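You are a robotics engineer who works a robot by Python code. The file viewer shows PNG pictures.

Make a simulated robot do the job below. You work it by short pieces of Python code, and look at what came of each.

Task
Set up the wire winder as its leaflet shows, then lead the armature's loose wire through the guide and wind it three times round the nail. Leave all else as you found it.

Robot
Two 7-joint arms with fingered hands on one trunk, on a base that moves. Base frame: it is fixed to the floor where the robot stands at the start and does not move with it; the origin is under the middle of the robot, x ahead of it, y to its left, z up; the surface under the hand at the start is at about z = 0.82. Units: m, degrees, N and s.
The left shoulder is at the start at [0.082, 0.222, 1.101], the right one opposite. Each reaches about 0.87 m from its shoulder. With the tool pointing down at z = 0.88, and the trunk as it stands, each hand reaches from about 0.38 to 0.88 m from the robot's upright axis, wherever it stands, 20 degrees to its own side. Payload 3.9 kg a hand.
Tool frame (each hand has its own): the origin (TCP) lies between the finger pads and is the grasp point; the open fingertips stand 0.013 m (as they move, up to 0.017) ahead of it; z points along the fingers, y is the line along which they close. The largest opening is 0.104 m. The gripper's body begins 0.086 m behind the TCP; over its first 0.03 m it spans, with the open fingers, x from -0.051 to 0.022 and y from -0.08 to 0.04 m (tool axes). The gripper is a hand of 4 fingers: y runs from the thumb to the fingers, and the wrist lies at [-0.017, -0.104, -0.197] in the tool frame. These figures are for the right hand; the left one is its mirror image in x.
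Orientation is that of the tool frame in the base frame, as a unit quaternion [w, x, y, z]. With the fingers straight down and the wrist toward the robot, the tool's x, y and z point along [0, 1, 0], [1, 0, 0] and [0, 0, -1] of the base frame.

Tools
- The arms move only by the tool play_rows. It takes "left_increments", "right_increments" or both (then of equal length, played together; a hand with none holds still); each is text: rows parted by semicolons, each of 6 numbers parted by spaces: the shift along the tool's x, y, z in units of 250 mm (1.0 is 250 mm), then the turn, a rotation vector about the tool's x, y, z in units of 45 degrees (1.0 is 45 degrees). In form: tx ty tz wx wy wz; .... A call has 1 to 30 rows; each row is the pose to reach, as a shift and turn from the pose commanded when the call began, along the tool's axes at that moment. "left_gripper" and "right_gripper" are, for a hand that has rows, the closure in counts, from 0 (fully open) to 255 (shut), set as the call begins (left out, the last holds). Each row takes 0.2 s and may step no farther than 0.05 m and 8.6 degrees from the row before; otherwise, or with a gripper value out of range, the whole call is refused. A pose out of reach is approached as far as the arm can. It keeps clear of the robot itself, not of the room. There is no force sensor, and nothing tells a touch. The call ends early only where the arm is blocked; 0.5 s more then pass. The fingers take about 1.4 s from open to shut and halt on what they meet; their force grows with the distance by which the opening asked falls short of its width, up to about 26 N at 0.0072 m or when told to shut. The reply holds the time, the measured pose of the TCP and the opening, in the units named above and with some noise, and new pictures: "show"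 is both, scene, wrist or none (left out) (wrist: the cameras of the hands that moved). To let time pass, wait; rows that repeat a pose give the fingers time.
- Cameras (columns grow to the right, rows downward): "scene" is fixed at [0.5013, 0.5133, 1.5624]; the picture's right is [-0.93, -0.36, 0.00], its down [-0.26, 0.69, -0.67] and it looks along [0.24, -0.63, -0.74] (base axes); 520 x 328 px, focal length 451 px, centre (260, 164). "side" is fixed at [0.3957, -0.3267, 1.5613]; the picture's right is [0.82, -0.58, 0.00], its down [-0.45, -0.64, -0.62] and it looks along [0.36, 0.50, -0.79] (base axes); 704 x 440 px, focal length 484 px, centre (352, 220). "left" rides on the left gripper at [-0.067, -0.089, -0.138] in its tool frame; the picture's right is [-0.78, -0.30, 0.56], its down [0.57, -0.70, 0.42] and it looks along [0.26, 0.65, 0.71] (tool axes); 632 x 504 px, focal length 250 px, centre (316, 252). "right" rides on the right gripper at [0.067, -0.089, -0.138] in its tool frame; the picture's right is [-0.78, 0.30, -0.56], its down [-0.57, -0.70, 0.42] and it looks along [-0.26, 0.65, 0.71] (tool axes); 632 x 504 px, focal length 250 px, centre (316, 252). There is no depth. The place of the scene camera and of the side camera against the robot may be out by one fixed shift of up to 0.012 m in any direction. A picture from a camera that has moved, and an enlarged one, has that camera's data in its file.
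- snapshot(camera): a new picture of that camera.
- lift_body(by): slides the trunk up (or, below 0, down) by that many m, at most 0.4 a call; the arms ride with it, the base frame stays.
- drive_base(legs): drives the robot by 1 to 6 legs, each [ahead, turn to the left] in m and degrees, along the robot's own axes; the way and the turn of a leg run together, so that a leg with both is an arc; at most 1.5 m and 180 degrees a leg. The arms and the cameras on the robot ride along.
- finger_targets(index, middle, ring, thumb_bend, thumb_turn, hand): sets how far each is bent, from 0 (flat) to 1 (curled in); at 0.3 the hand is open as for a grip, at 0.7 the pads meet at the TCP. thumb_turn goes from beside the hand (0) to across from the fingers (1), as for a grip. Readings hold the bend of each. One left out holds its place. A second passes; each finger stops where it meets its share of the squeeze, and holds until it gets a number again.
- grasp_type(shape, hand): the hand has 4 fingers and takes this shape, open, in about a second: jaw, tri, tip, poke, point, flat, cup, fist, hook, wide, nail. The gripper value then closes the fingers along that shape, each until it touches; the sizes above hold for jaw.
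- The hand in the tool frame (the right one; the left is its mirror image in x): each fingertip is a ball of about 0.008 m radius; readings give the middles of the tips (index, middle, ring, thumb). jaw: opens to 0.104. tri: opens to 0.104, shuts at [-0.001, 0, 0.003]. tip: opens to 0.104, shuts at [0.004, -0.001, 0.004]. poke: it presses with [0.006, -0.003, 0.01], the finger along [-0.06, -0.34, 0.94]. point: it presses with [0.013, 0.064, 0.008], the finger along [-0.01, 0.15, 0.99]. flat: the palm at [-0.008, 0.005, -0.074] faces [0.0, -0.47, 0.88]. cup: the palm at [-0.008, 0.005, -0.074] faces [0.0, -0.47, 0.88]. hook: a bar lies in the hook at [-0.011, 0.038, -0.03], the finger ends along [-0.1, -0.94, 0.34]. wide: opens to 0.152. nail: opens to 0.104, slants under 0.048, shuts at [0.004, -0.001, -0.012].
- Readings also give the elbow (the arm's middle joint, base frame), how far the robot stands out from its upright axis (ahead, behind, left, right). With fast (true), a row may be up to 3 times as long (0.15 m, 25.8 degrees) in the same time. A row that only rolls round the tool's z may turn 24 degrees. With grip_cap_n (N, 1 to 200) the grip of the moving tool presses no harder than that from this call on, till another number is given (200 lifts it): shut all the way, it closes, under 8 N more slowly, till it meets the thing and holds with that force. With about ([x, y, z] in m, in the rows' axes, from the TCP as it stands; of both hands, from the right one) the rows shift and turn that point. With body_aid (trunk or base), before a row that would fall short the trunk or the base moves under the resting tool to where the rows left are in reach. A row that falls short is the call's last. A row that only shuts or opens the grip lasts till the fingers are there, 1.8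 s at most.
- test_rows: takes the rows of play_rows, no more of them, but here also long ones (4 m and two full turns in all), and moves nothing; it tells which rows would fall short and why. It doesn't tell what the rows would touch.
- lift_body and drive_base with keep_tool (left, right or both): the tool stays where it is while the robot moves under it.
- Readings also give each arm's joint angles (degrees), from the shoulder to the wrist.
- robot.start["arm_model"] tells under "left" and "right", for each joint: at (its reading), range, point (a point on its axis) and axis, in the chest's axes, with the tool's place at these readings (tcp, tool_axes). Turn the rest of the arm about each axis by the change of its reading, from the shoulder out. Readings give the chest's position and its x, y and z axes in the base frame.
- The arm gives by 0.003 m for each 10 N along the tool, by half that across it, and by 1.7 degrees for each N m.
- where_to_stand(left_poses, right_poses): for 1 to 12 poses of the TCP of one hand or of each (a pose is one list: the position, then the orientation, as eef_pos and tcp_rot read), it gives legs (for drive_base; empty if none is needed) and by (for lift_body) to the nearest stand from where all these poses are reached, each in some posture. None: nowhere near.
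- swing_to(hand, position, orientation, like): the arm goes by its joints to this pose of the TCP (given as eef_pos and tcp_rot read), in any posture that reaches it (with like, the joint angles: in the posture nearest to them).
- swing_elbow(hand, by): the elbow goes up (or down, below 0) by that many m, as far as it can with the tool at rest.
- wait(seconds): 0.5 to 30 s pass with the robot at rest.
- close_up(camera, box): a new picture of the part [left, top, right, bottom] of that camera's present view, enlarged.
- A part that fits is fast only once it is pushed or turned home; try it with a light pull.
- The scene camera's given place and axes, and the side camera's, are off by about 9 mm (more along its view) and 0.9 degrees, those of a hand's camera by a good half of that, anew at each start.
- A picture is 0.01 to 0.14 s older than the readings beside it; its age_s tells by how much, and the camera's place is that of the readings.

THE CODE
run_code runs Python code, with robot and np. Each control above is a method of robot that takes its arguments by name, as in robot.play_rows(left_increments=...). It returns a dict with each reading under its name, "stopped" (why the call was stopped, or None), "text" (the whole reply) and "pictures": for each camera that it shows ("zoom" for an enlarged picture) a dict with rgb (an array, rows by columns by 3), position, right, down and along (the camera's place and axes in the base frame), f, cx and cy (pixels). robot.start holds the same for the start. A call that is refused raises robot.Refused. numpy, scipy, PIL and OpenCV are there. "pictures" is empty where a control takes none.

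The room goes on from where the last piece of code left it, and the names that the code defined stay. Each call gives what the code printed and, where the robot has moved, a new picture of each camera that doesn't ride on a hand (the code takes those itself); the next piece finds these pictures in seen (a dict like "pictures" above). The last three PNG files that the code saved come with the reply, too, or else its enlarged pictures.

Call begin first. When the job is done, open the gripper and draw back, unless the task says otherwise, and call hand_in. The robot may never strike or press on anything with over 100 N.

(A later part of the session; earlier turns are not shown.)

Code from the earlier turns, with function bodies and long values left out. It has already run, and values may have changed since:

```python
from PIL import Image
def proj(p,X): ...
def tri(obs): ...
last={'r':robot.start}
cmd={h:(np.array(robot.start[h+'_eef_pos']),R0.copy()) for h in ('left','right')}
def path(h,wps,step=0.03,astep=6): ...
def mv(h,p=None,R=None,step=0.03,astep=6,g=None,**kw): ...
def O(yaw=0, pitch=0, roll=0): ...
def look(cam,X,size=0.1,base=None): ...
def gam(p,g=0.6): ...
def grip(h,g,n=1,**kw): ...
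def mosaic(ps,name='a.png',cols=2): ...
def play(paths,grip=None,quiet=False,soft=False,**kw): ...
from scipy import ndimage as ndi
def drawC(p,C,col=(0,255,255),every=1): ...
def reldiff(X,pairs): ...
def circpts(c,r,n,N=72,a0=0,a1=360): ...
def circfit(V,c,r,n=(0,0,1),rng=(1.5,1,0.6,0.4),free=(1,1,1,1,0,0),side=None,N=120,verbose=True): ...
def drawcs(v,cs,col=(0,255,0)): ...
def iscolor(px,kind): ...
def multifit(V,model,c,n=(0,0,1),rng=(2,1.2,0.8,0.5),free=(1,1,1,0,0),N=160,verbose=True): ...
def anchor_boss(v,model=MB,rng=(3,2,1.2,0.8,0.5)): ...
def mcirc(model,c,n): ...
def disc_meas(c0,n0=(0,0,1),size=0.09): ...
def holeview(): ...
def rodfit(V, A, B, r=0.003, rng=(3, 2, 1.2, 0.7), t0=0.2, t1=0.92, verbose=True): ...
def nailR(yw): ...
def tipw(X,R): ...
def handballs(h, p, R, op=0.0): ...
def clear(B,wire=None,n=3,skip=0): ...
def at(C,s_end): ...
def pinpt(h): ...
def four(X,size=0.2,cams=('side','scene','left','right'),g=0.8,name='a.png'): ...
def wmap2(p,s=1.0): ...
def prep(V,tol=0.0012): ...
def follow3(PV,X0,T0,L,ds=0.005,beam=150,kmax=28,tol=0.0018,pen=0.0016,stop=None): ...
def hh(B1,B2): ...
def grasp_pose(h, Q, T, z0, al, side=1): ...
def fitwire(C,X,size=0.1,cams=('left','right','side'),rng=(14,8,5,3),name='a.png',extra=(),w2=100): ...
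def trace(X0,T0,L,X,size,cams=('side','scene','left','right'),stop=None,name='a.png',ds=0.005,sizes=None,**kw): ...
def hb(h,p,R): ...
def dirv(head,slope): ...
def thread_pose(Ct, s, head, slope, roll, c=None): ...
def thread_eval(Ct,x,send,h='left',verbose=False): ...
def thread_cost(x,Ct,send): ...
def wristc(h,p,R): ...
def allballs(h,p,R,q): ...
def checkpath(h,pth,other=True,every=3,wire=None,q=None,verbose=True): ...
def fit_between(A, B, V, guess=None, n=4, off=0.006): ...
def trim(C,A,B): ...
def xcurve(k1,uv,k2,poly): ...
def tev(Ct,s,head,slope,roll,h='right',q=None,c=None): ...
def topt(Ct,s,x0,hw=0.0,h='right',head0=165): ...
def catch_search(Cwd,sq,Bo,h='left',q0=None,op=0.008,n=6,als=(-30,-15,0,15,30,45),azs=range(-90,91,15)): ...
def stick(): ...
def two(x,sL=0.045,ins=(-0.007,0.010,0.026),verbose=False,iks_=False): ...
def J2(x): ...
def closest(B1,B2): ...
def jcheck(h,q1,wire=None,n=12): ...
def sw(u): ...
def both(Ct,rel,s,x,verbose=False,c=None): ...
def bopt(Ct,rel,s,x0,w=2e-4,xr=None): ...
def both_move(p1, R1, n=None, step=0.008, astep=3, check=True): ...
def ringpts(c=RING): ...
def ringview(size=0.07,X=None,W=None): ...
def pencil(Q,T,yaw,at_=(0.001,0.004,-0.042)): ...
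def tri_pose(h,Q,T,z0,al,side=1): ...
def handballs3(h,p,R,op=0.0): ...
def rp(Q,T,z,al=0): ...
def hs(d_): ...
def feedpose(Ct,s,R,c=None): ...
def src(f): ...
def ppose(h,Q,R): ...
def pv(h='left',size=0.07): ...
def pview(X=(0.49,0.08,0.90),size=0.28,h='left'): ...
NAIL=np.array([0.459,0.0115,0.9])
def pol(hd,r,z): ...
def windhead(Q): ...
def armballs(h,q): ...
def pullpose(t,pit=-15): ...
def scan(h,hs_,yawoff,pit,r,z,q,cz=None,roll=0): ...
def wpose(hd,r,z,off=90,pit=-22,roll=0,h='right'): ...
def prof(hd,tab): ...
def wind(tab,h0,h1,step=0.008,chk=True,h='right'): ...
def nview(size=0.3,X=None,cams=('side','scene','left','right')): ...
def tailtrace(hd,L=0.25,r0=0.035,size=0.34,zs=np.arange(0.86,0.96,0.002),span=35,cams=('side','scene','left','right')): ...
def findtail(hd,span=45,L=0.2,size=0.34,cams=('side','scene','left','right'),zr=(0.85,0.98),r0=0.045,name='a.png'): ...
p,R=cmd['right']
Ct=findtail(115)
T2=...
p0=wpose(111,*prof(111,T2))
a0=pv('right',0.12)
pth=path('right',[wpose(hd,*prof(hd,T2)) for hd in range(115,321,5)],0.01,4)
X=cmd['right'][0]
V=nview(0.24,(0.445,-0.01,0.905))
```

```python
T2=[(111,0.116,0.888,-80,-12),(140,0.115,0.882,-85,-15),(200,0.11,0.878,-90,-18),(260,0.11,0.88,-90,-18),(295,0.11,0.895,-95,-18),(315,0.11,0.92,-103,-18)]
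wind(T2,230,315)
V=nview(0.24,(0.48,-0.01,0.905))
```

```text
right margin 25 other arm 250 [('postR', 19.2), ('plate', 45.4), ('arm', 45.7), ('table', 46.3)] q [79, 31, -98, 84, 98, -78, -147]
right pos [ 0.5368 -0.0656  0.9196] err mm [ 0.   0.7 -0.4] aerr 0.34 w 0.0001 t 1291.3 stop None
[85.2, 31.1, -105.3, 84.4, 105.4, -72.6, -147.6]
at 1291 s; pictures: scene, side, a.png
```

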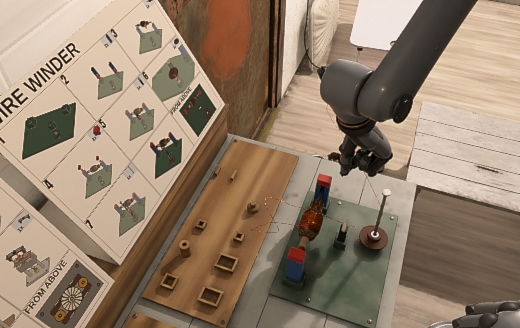

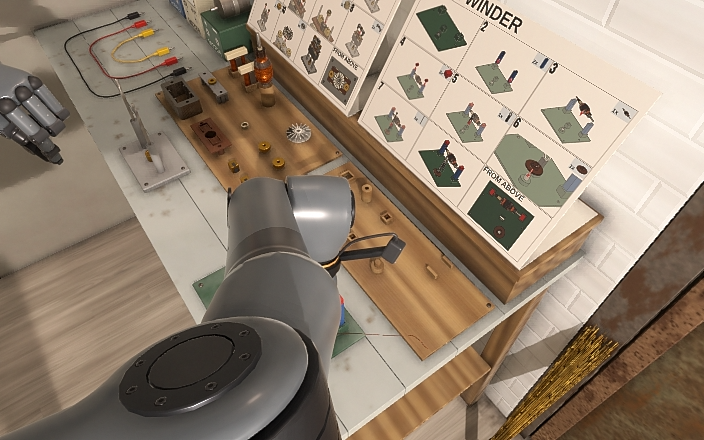

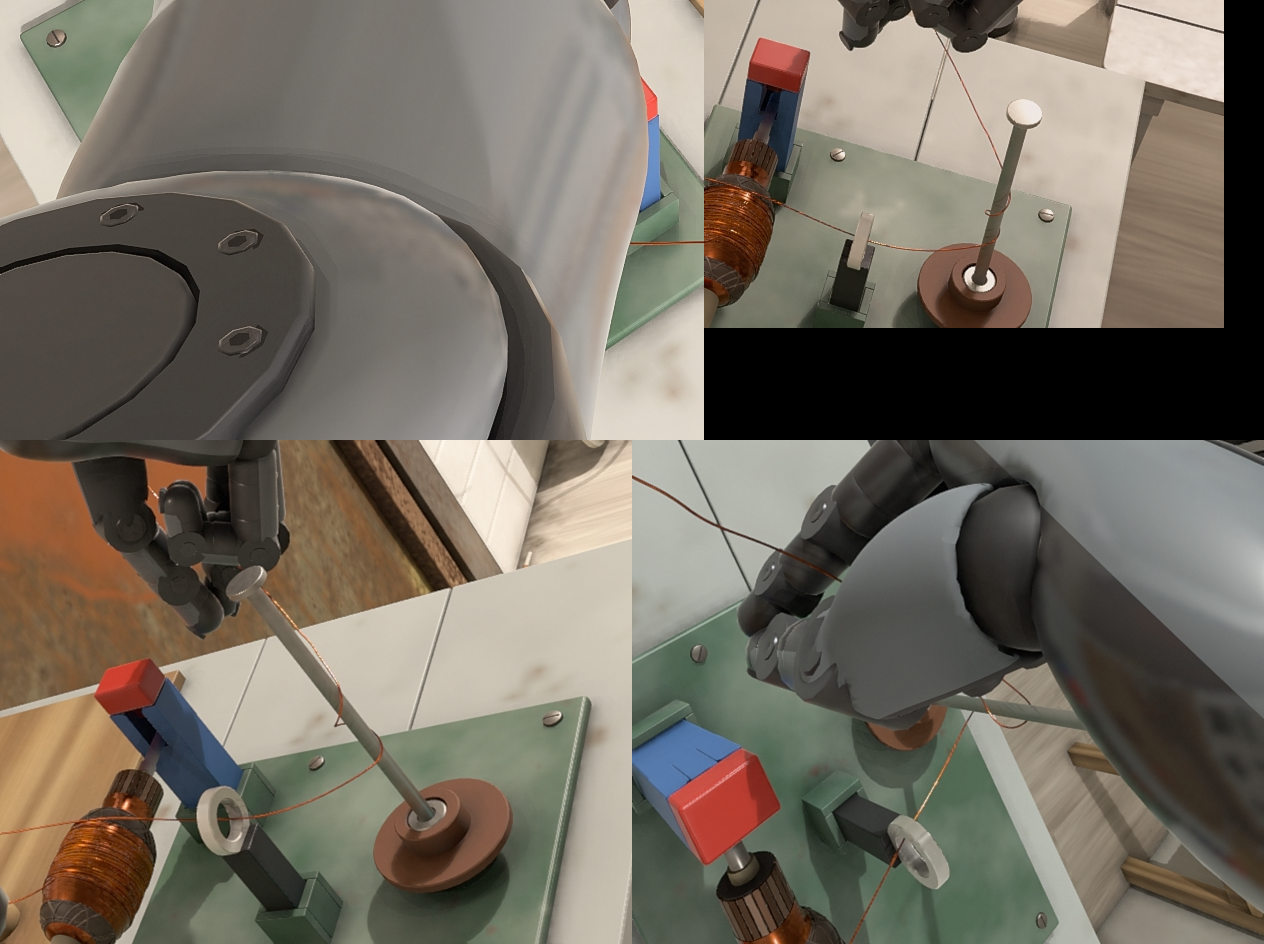

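```python
T2b=[(215,0.115,0.885,-85,-5),(240,0.112,0.885,-88,-12),(295,0.11,0.895,-95,-18),(315,0.11,0.92,-103,-18)]
wind(T2b,315,220)
grip('right',100)
X=cmd['right'][0]; V=four(X+[0.02,0.02,0.01],0.24)
```

```text
right margin 24 other arm 257 [('postR', 19.2), ('arm', 45.7), ('head', 47.9), ('plate', 51.0)] q [66, 51, -96, 113, 99, -49, -71]
right pos [ 0.3716 -0.0613  0.8866] err mm [0.2 0.7 1.6] aerr 0.22 w 0.0001 t 1300.2 stop None
[79.7, 47.6, -110.3, 112.4, 110.5, -37.8, -75.0]
at 1301 s; pictures: scene, side, a.png
```

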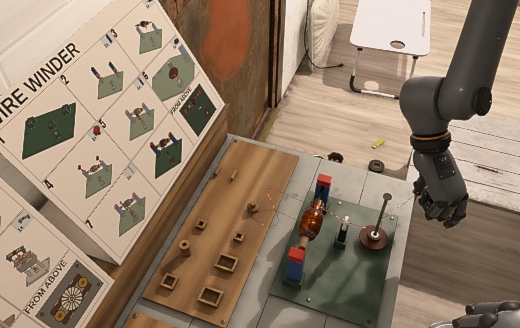

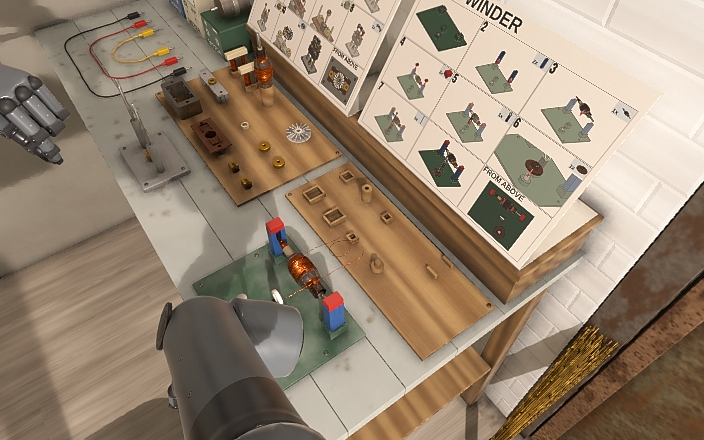

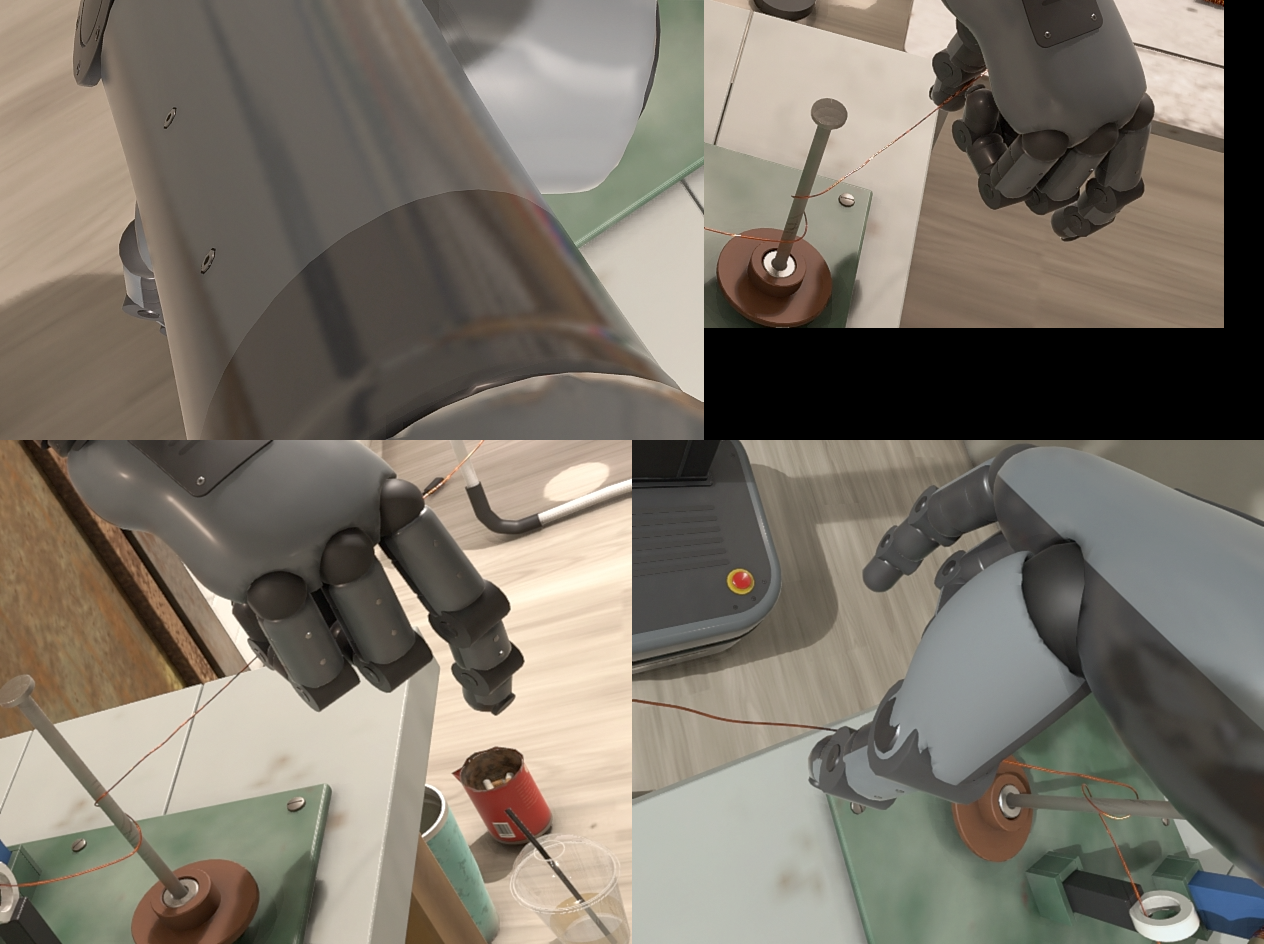

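```python
pth=path('right',[wpose(240,0.115,0.885,-88,-5)],0.008,3); checkpath('right',pth); play({'right':pth})
a0=pv('right',0.16)
p,R=cmd['right']; mv('right',p+[0,0,0.10],R,step=0.01)
pth=path('right',[(pol(242,0.125,1.0),O(120,-15,0)),(pol(242,0.125,1.0),O(60,-18,0)),(pol(242,0.125,0.99),O(10,-18,0)),(pol(242,0.125,0.98),O(-15,-18,0))],0.015,6); _,mg,oh,o=checkpath('right',pth)
assert mg>2
play({'right':pth}); print(last['r']['right_joint angles'])
Ct=findtail(240)
```

```text
right margin 34 other arm 280 [('head', 48.6), ('plate', 51.3), ('table', 53.4), ('nail', 56.9)] q [74, 46, -101, 102, 114, -56, -98]
right pos [ 0.4014 -0.0871  0.8857] err mm [-0.1  1.   0.7] aerr 0.12 w 0.0638 t 1303.0 stop None
right pos [ 0.4017 -0.0891  0.9859] err mm [ 0.2 -1.   0.9] aerr 0.12 w 0.0638 t 1305.3 stop None
right margin 6 other arm 256 [('head', 72.7), ('nail', 81.3), ('plate', 141.3), ('disc', 146.6)] q [68, 64, -98, 137, 42, -75, 114]
right pos [ 0.4007 -0.0996  0.9798] err mm [ 0.4 -0.7 -0.2] aerr 0.17 w 0.0638 t 1312.2 stop None
[78.6, 64.0, -108.9, 137.7, 43.5, -69.1, 119.1]
scores [np.float64(2.55), np.float64(2.51), np.float64(2.28), np.float64(1.04), np.float64(0.76)]
[[  0.045 232.5     0.432  -0.024   0.911]
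 [  0.069 237.31    0.422  -0.047   0.908]
 [  0.094 238.996   0.411  -0.069   0.906]
 [  0.118 240.449   0.401  -0.091   0.901]
 [  0.143 242.037   0.392  -0.115   0.898]
 [  0.168 242.836   0.382  -0.138   0.897]
 [  0.192 243.384   0.373  -0.16    0.893]
 [  0.217 243.554   0.362  -0.183   0.89 ]
 [  0.241 243.032   0.35   -0.204   0.891]]
at 1312 s; pictures: scene, side, a.png
```

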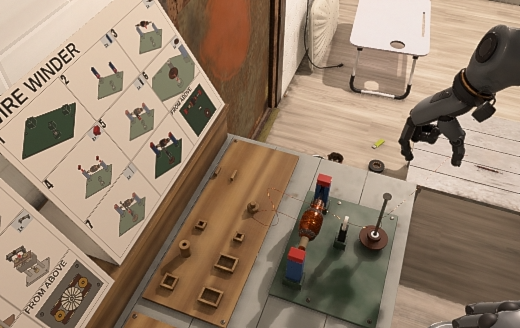

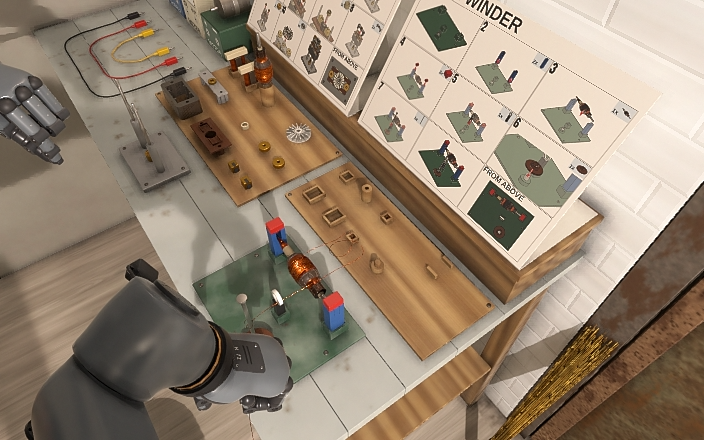

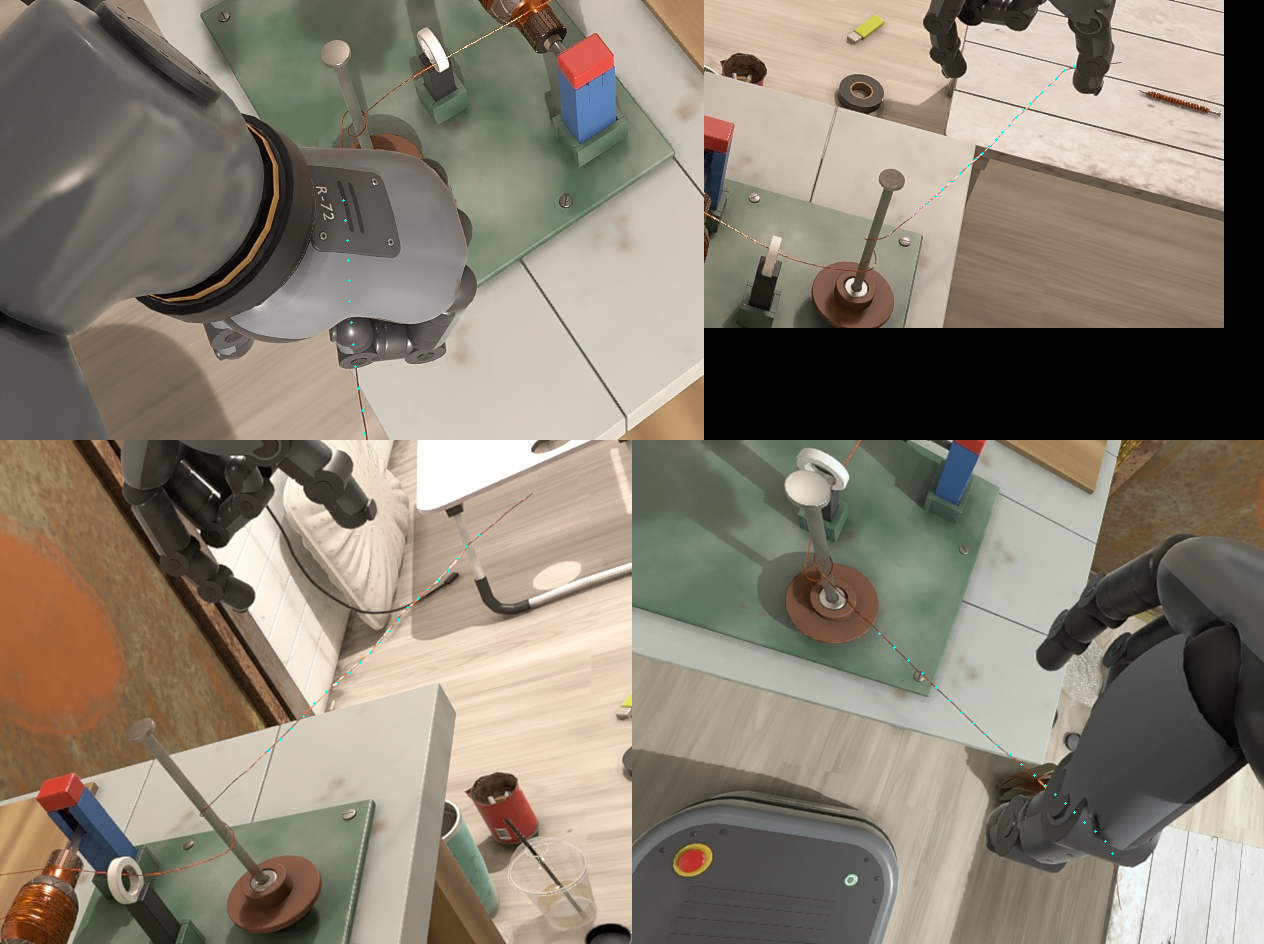

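```python
def headpos():
    X=np.array([0.459,0.012,0.972]); V=[look(k,X,0.06) for k in ('side','scene','left')]; mosaic([gam(v,0.9) for v in V],'b.png',3); return V
VH=headpos()
T3=[(241,0.12,0.885,98,-14),(270,0.125,0.89,95,-20),(295,0.13,0.905,92,-22),(325,0.135,0.942,90,-22),(410,0.13,0.942,90,-22),(440,0.12,0.92,87,-22),(470,0.11,0.895,82,-22),(510,0.105,0.888,75,-22),(560,0.10,0.888,60,-22)]
p0=wpose(241,*prof(241,T3))
pth=path('right',[(p0[0]+[0,0,0.05],p0[1]),p0],0.008,4); checkpath('right',pth); print(clear(handballs('right',*pth[-1],op=0.03),Ct,3))
play({'right':pth})
grip('right',255,grip_cap_n=5)
pth=path('right',[wpose(hd,*prof(hd,T3)) for hd in range(245,561,5)],0.01,4); checkpath('right',pth)
X=cmd['right'][0]
V=[pv('right',0.12),gam(look('left',X,0.2),0.8)]; mosaic(V,'a.png',2)
```

```text
right margin 8 other arm 243 [('plate', 48.6), ('table', 52.2), ('disc', 76.0), ('head', 77.5)] q [61, 53, -107, 124, 27, -73, 127]
[('wire', 13.3), ('table', 44.9), ('plate', 45.3)]
right pos [ 0.4021 -0.0915  0.8854] err mm [1.3 2.  0.4] aerr 0.29 w 0.0638 t 1315.2 stop None
right margin 20 other arm 47 [('postR', 7.0), ('arm', 20.0), ('postL', 27.9), ('plate', 49.6)] q [83, 32, -114, 119, 72, -68, -152]
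at 1318 s; pictures: scene, side, b.png, a.png
```

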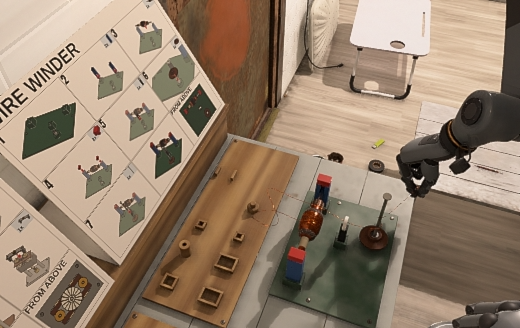

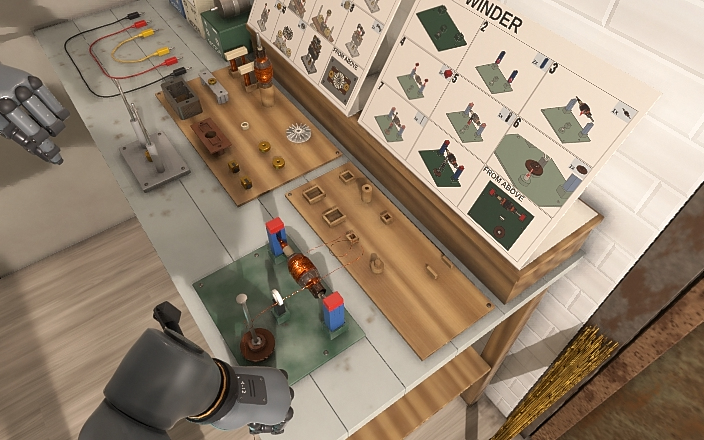

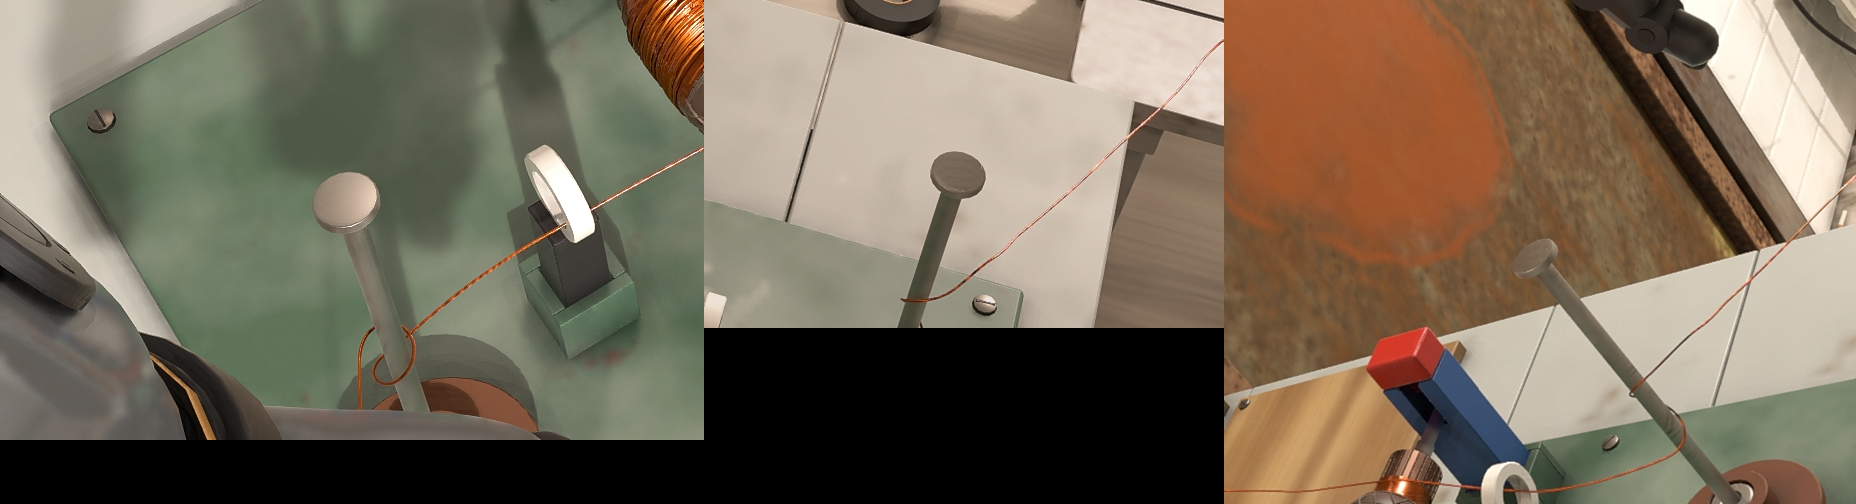

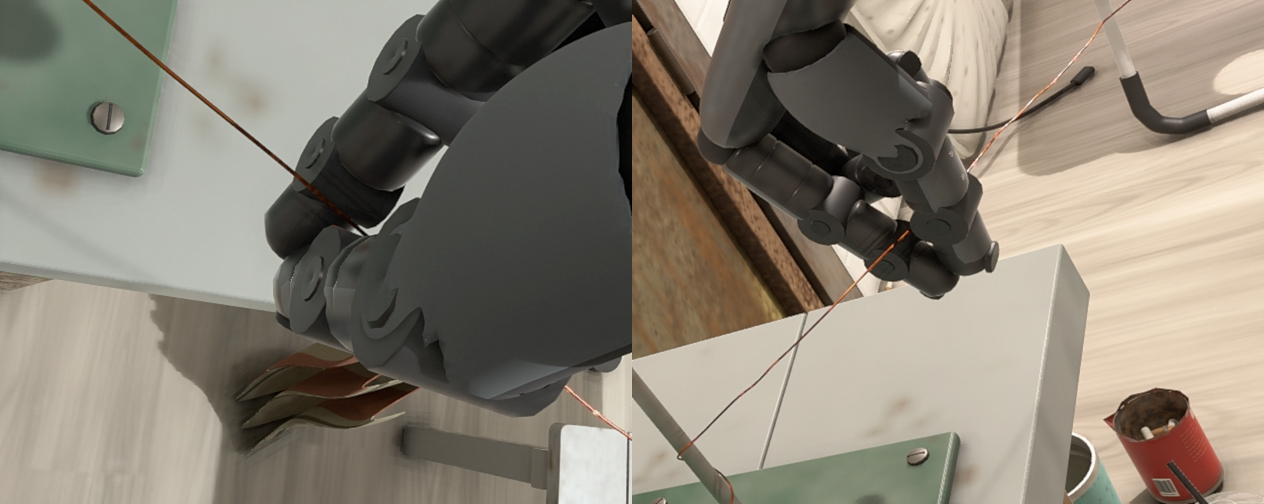

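```python
print(tri([(VH[0],346,198),(VH[1],254,173),(VH[2],311,257)]), tri([(VH[0],346,198),(VH[1],254,173)]))
T3=[(241,0.12,0.885,98,-14),(270,0.125,0.89,95,-20),(295,0.13,0.91,92,-22),(320,0.135,0.945,90,-22),(350,0.135,0.945,90,-22),(375,0.13,0.94,90,-22),(410,0.125,0.938,90,-22),(440,0.115,0.915,87,-22),(470,0.11,0.895,82,-22),(510,0.105,0.888,75,-22),(560,0.10,0.888,60,-22)]
wind(T3,241,345)
X=np.array([0.50,0.0,0.915]); V0=[gam(look('right',X,0.2),0.8),gam(look('scene',X,0.24),0.8)]
wind(T3,345,430)
X=np.array([0.48,0.04,0.915]); V=V0+[gam(look('right',X,0.2),0.8),gam(look('left',X,0.2),0.8)]; mosaic(V,'a.png',2)
```

```text
(array([0.4597, 0.0164, 0.9733]), [0.0008, 0.0005, 0.0012]) (array([0.4602, 0.0169, 0.9734]), [0.0001, 0.0001])
right margin 20 other arm 245 [('postR', 10.0), ('arm', 33.8), ('plate', 48.6), ('table', 52.2)] q [77, 32, -92, 77, 92, -52, -16]
right pos [ 0.5891 -0.0249  0.9464] err mm [-0.3 -1.5  1.4] aerr 0.28 w 0.0 t 1328.1 stop None
[85.8, 31.1, -104.3, 77.2, 103.3, -44.4, -17.2]
right margin 29 other arm 113 [('postR', 10.4), ('arm', 17.9), ('postL', 29.5), ('ring', 47.1)] q [78, 6, -90, 64, 98, -70, -88]
right pos [0.5    0.123  0.9228] err mm [0.5 0.3 0.1] aerr 0.29 w 0.0 t 1336.8 stop None
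[81.4, 6.7, -93.9, 65.4, 103.9, -66.2, -88.2]
at 1337 s; pictures: scene, side, a.png
```

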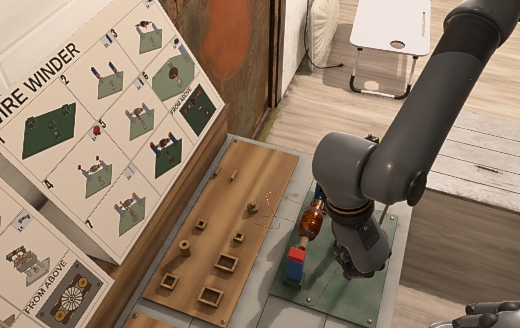

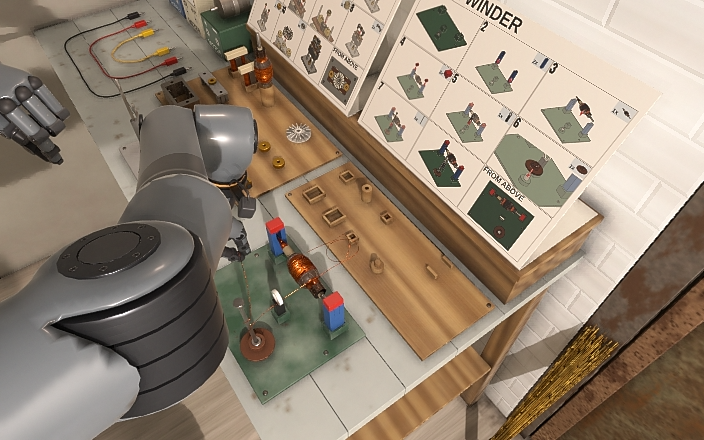

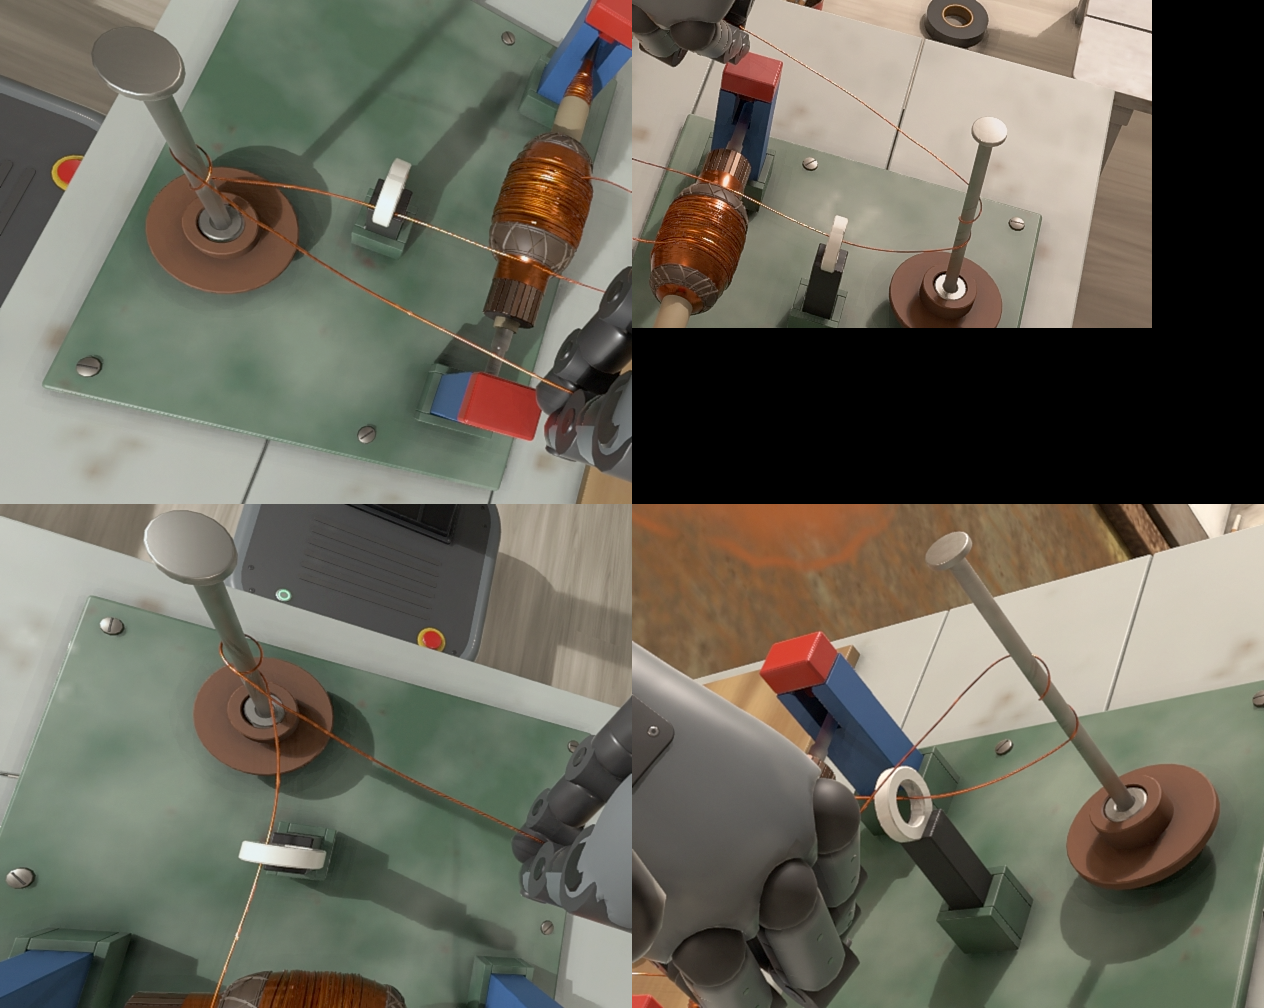

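```python
wind(T3,430,560)
V=nview(0.2,(0.45,0.01,0.915))
```

```text
right margin 20 other arm 47 [('postL', 46.8), ('plate', 53.3), ('head', 53.6), ('arm', 58.2)] q [83, 31, -115, 119, 72, -67, -152]
right pos [ 0.3672 -0.0222  0.8885] err mm [2.2 0.5 0.5] aerr 0.31 w 0.0 t 1350.9 stop None
[90.7, 28.8, -120.2, 119.4, 77.0, -60.6, -149.8]
at 1352 s; pictures: scene, side, a.png
```

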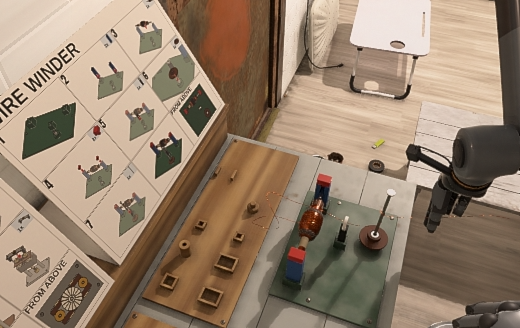

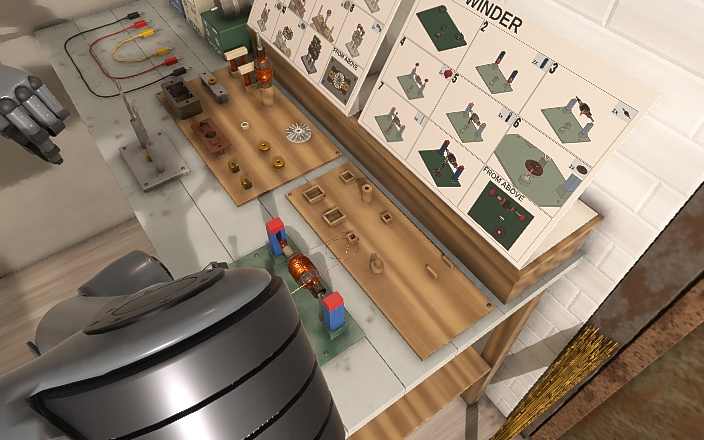

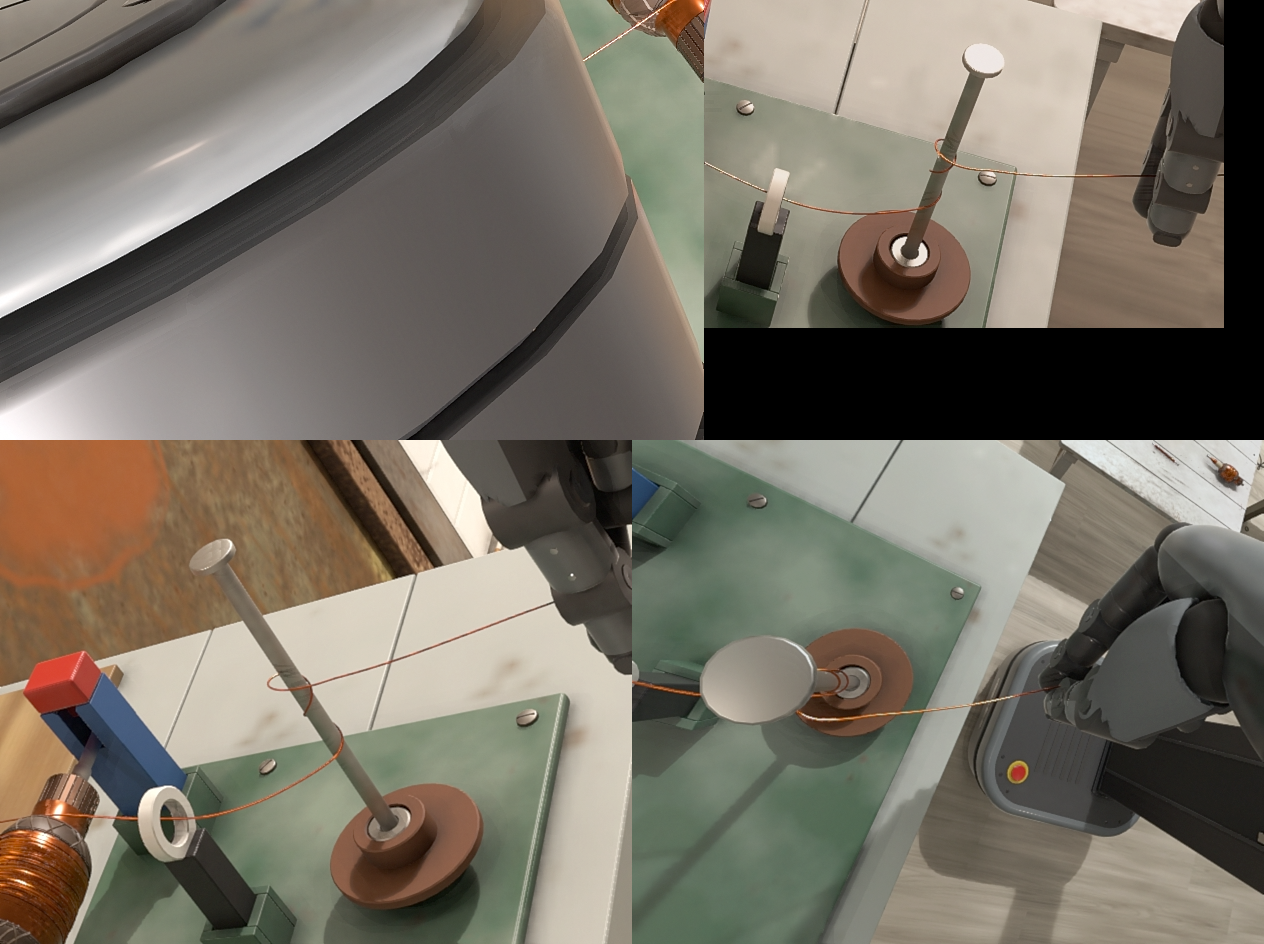

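```python
T3b=[(440,0.115,0.90,90,-5),(475,0.115,0.895,88,-5),(510,0.108,0.89,77,-18),(560,0.10,0.888,60,-22)]
wind(T3b,560,475)
grip('right',100)
X=cmd['right'][0]; V=four(X+[0.025,-0.04,0.01],0.24)
```

```text
right margin 21 other arm 39 [('head', 53.6), ('plate', 56.1), ('nail', 60.1), ('table', 60.7)] q [77, -2, -93, 60, 108, -87, -129]
right pos [0.4101 0.1137 0.8962] err mm [-0.3 -2.   1.2] aerr 0.26 w 0.0 t 1361.8 stop None
[80.1, -1.4, -97.0, 61.0, 113.5, -84.4, -129.9]
at 1363 s; pictures: scene, side, a.png
```

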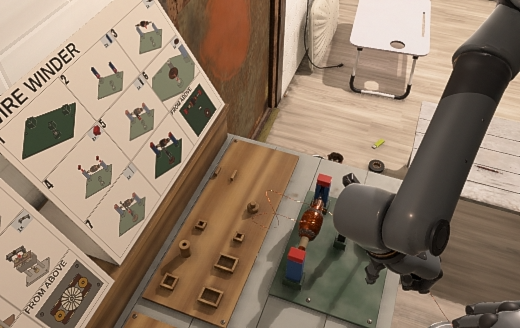

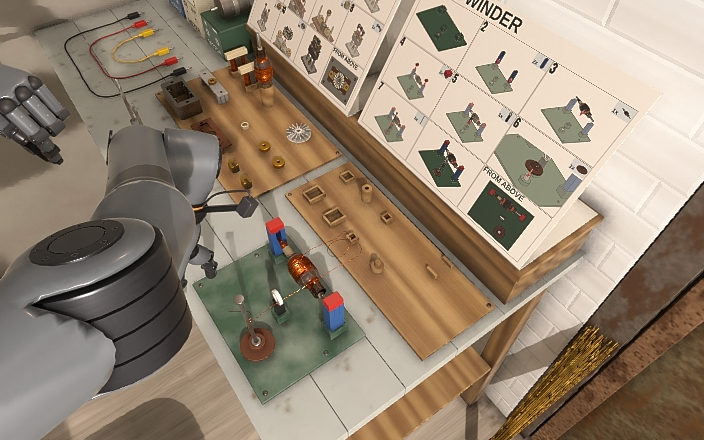

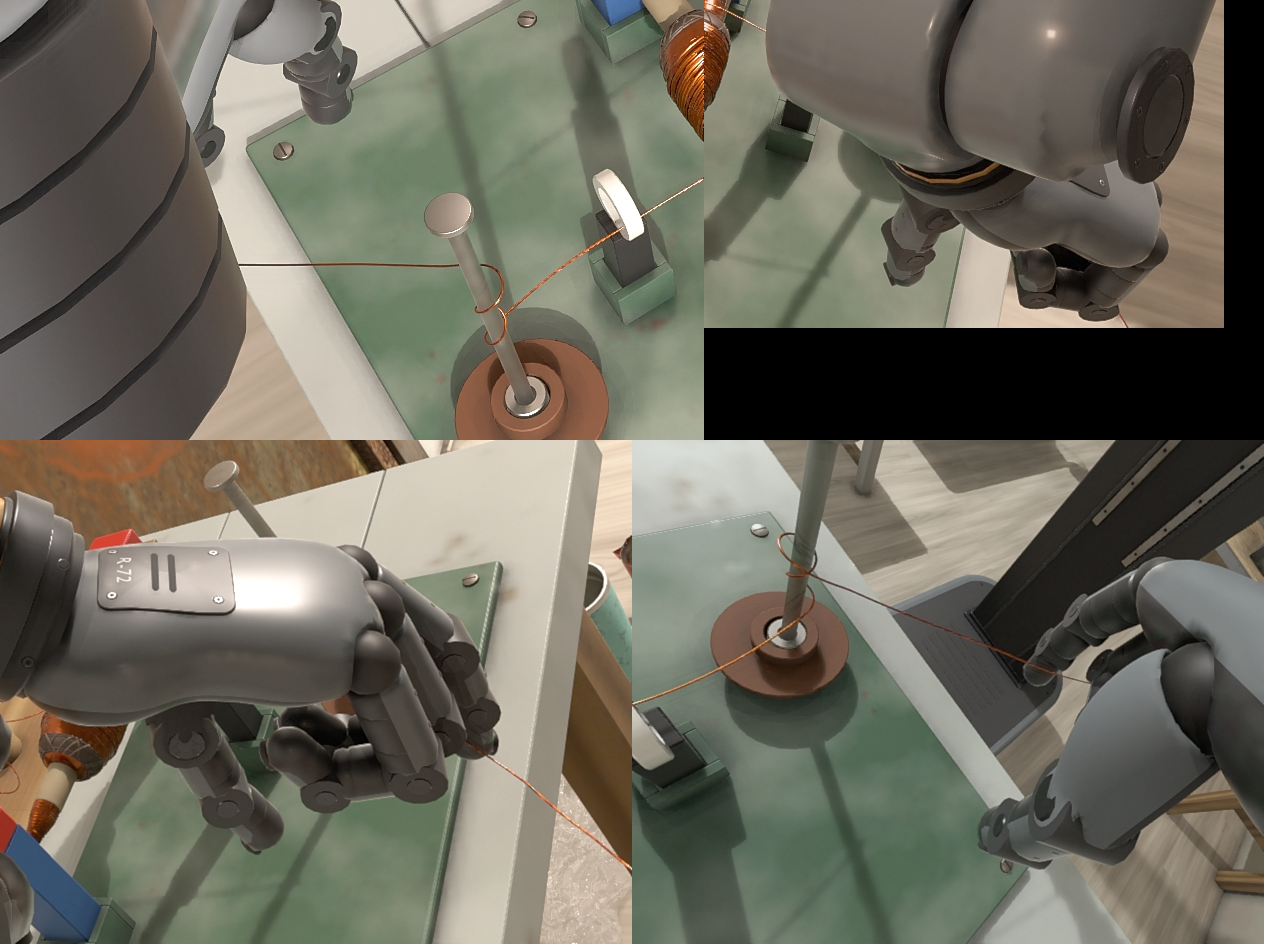

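```python
pth=path('right',[wpose(499,0.115,0.89,84,-5)],0.008,3); checkpath('right',pth); play({'right':pth})
a0=pv('right',0.18); Image.fromarray(a0['rgb']).save('b.png')
p,R=cmd['right']; mv('right',p+[0,0,0.10],R,step=0.01)
pth=path('right',[(pol(139,0.12,1.0),O(200,-15,0)),(pol(139,0.12,1.0),O(150,-20,0)),(pol(139,0.12,1.0),O(100,-20,0)),(pol(139,0.12,0.99),O(55,-18,0))],0.015,6); _,mg,oh,o=checkpath('right',pth)
assert mg>2 and oh>0.02
play({'right':pth}); print(last['r']['right_joint angles'])
Ct=findtail(138,L=0.17)
```

```text
right margin 22 other arm 27 [('plate', 56.0), ('table', 61.2), ('head', 69.9), ('disc', 72.2)] q [81, 3, -101, 78, 106, -85, -136]
right pos [0.3725 0.0875 0.8894] err mm [ 0.3  0.6 -0.6] aerr 0.45 w 0.0637 t 1365.7 stop None
right pos [0.3736 0.0884 0.9901] err mm [1.4 1.5 0.1] aerr 0.37 w 0.0637 t 1368.2 stop None
right margin 22 other arm 39 [('head', 85.8), ('nail', 94.8), ('trunk', 117.5), ('ring', 146.2)] q [92, 32, -107, 122, 57, -49, 66]
right pos [0.3692 0.0907 0.9901] err mm [0.8 0.5 0.1] aerr 0.40 w 0.0637 t 1375.3 stop None
[94.8, 32.3, -108.9, 121.9, 57.3, -47.4, 68.4]
scores [np.float64(2.6), np.float64(2.58), np.float64(2.58), np.float64(2.56), np.float64(2.51)]
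[[  0.045 130.5     0.43    0.046   0.902]
 [  0.068 134.904   0.411   0.059   0.893]
 [  0.091 137.55    0.392   0.073   0.884]
 [  0.113 138.984   0.373   0.086   0.875]
 [  0.136 141.1     0.353   0.097   0.865]
 [  0.159 141.711   0.334   0.11    0.856]
 [  0.182 142.604   0.315   0.122   0.846]]
at 1375 s; pictures: scene, side, b.png, a.png
```

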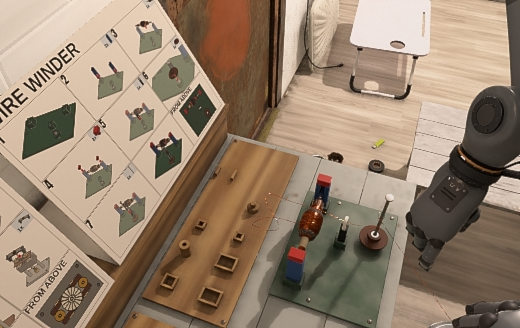

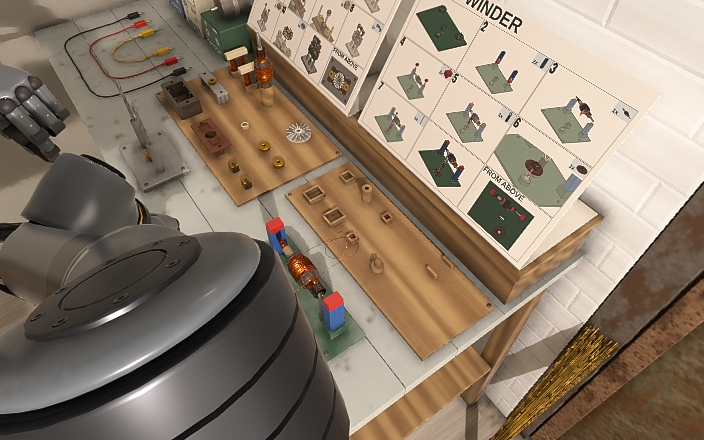

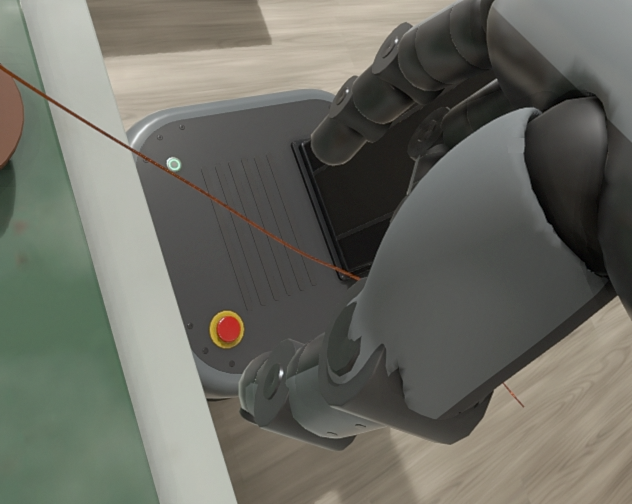

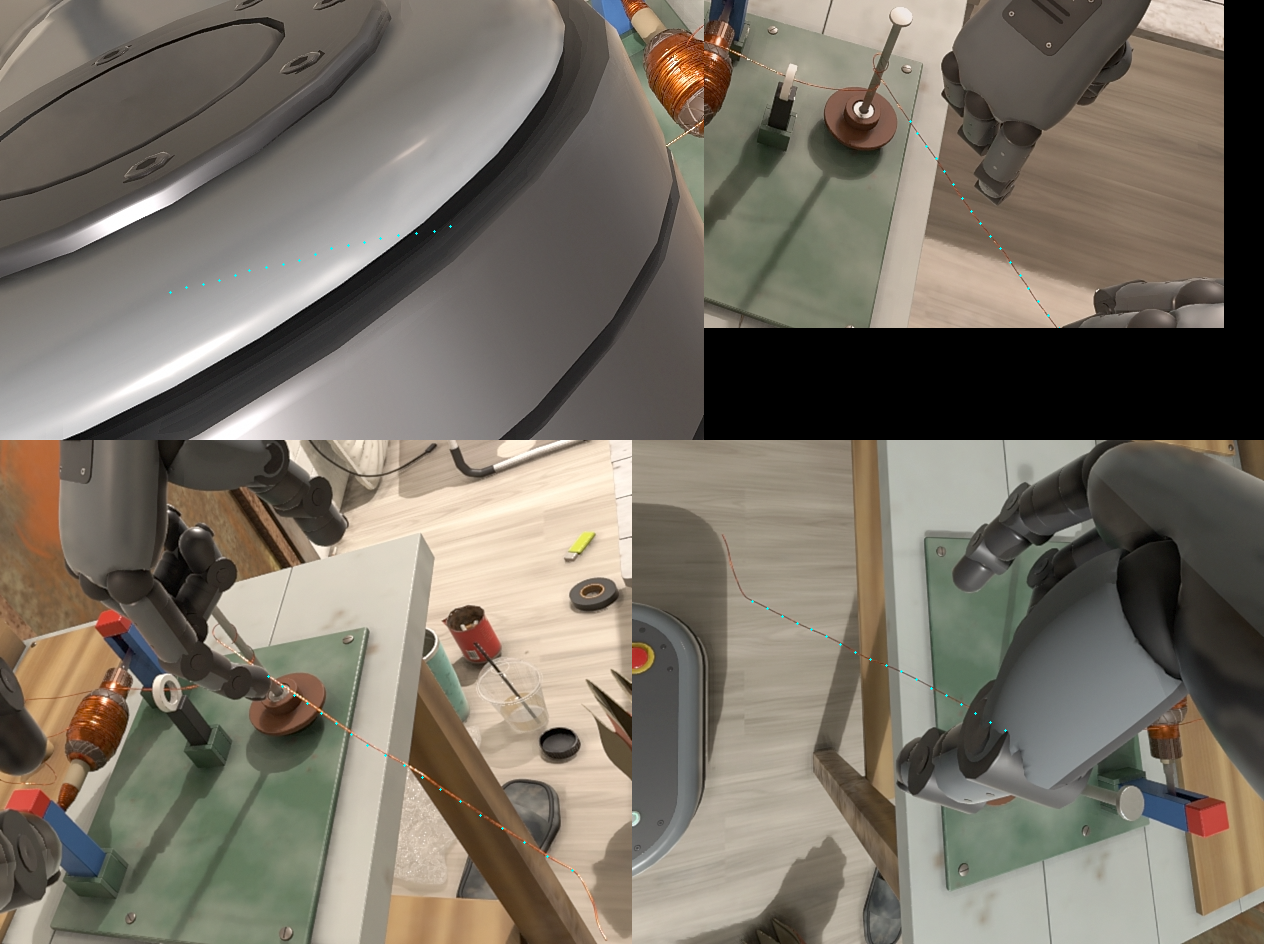

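```python
T4=[(139,0.113,0.860,-84,-12),(160,0.112,0.882,-87,-15),(200,0.11,0.892,-90,-18),(260,0.11,0.895,-90,-18),(295,0.11,0.902,-95,-18),(315,0.11,0.922,-103,-18)]
p0=wpose(139,*prof(139,T4))
pth=path('right',[(p0[0]+[0,0,0.06],p0[1]),p0],0.008,4); _,mg,oh,o=checkpath('right',pth); print(clear(handballs('right',*pth[-1],op=0.03),Ct,3))
assert o[0][1]>10
play({'right':pth})
grip('right',255,grip_cap_n=5)
wind(T4,139,165)
X=cmd['right'][0]
V=[pv('right',0.12),gam(look('left',X+[0.04,-0.02,0.02],0.24),0.8)]; mosaic(V,'a.png',2)
```

```text
right margin 23 other arm 115 [('table', 37.5), ('A_head', 38.4), ('A_nail', 46.1), ('head', 46.9)] q [68, 28, -110, 107, 29, -45, 67]
[('wire', 7.6), ('table', 23.5), ('plate', 29.9)]
right pos [0.3742 0.085  0.8616] err mm [ 0.5 -0.6  1.6] aerr 0.21 w 0.0637 t 1379.0 stop None
right margin 28 other arm 133 [('table', 37.5), ('A_head', 38.4), ('A_nail', 46.1), ('head', 46.9)] q [79, 34, -117, 116, 40, -35, 46]
right pos [0.3533 0.0402 0.8809] err mm [ 2.2 -0.2 -2.3] aerr 0.30 w 0.0002 t 1384.6 stop None
[86.6, 31.1, -124.9, 115.2, 35.5, -28.6, 57.4]
at 1385 s; pictures: scene, side, a.png
```

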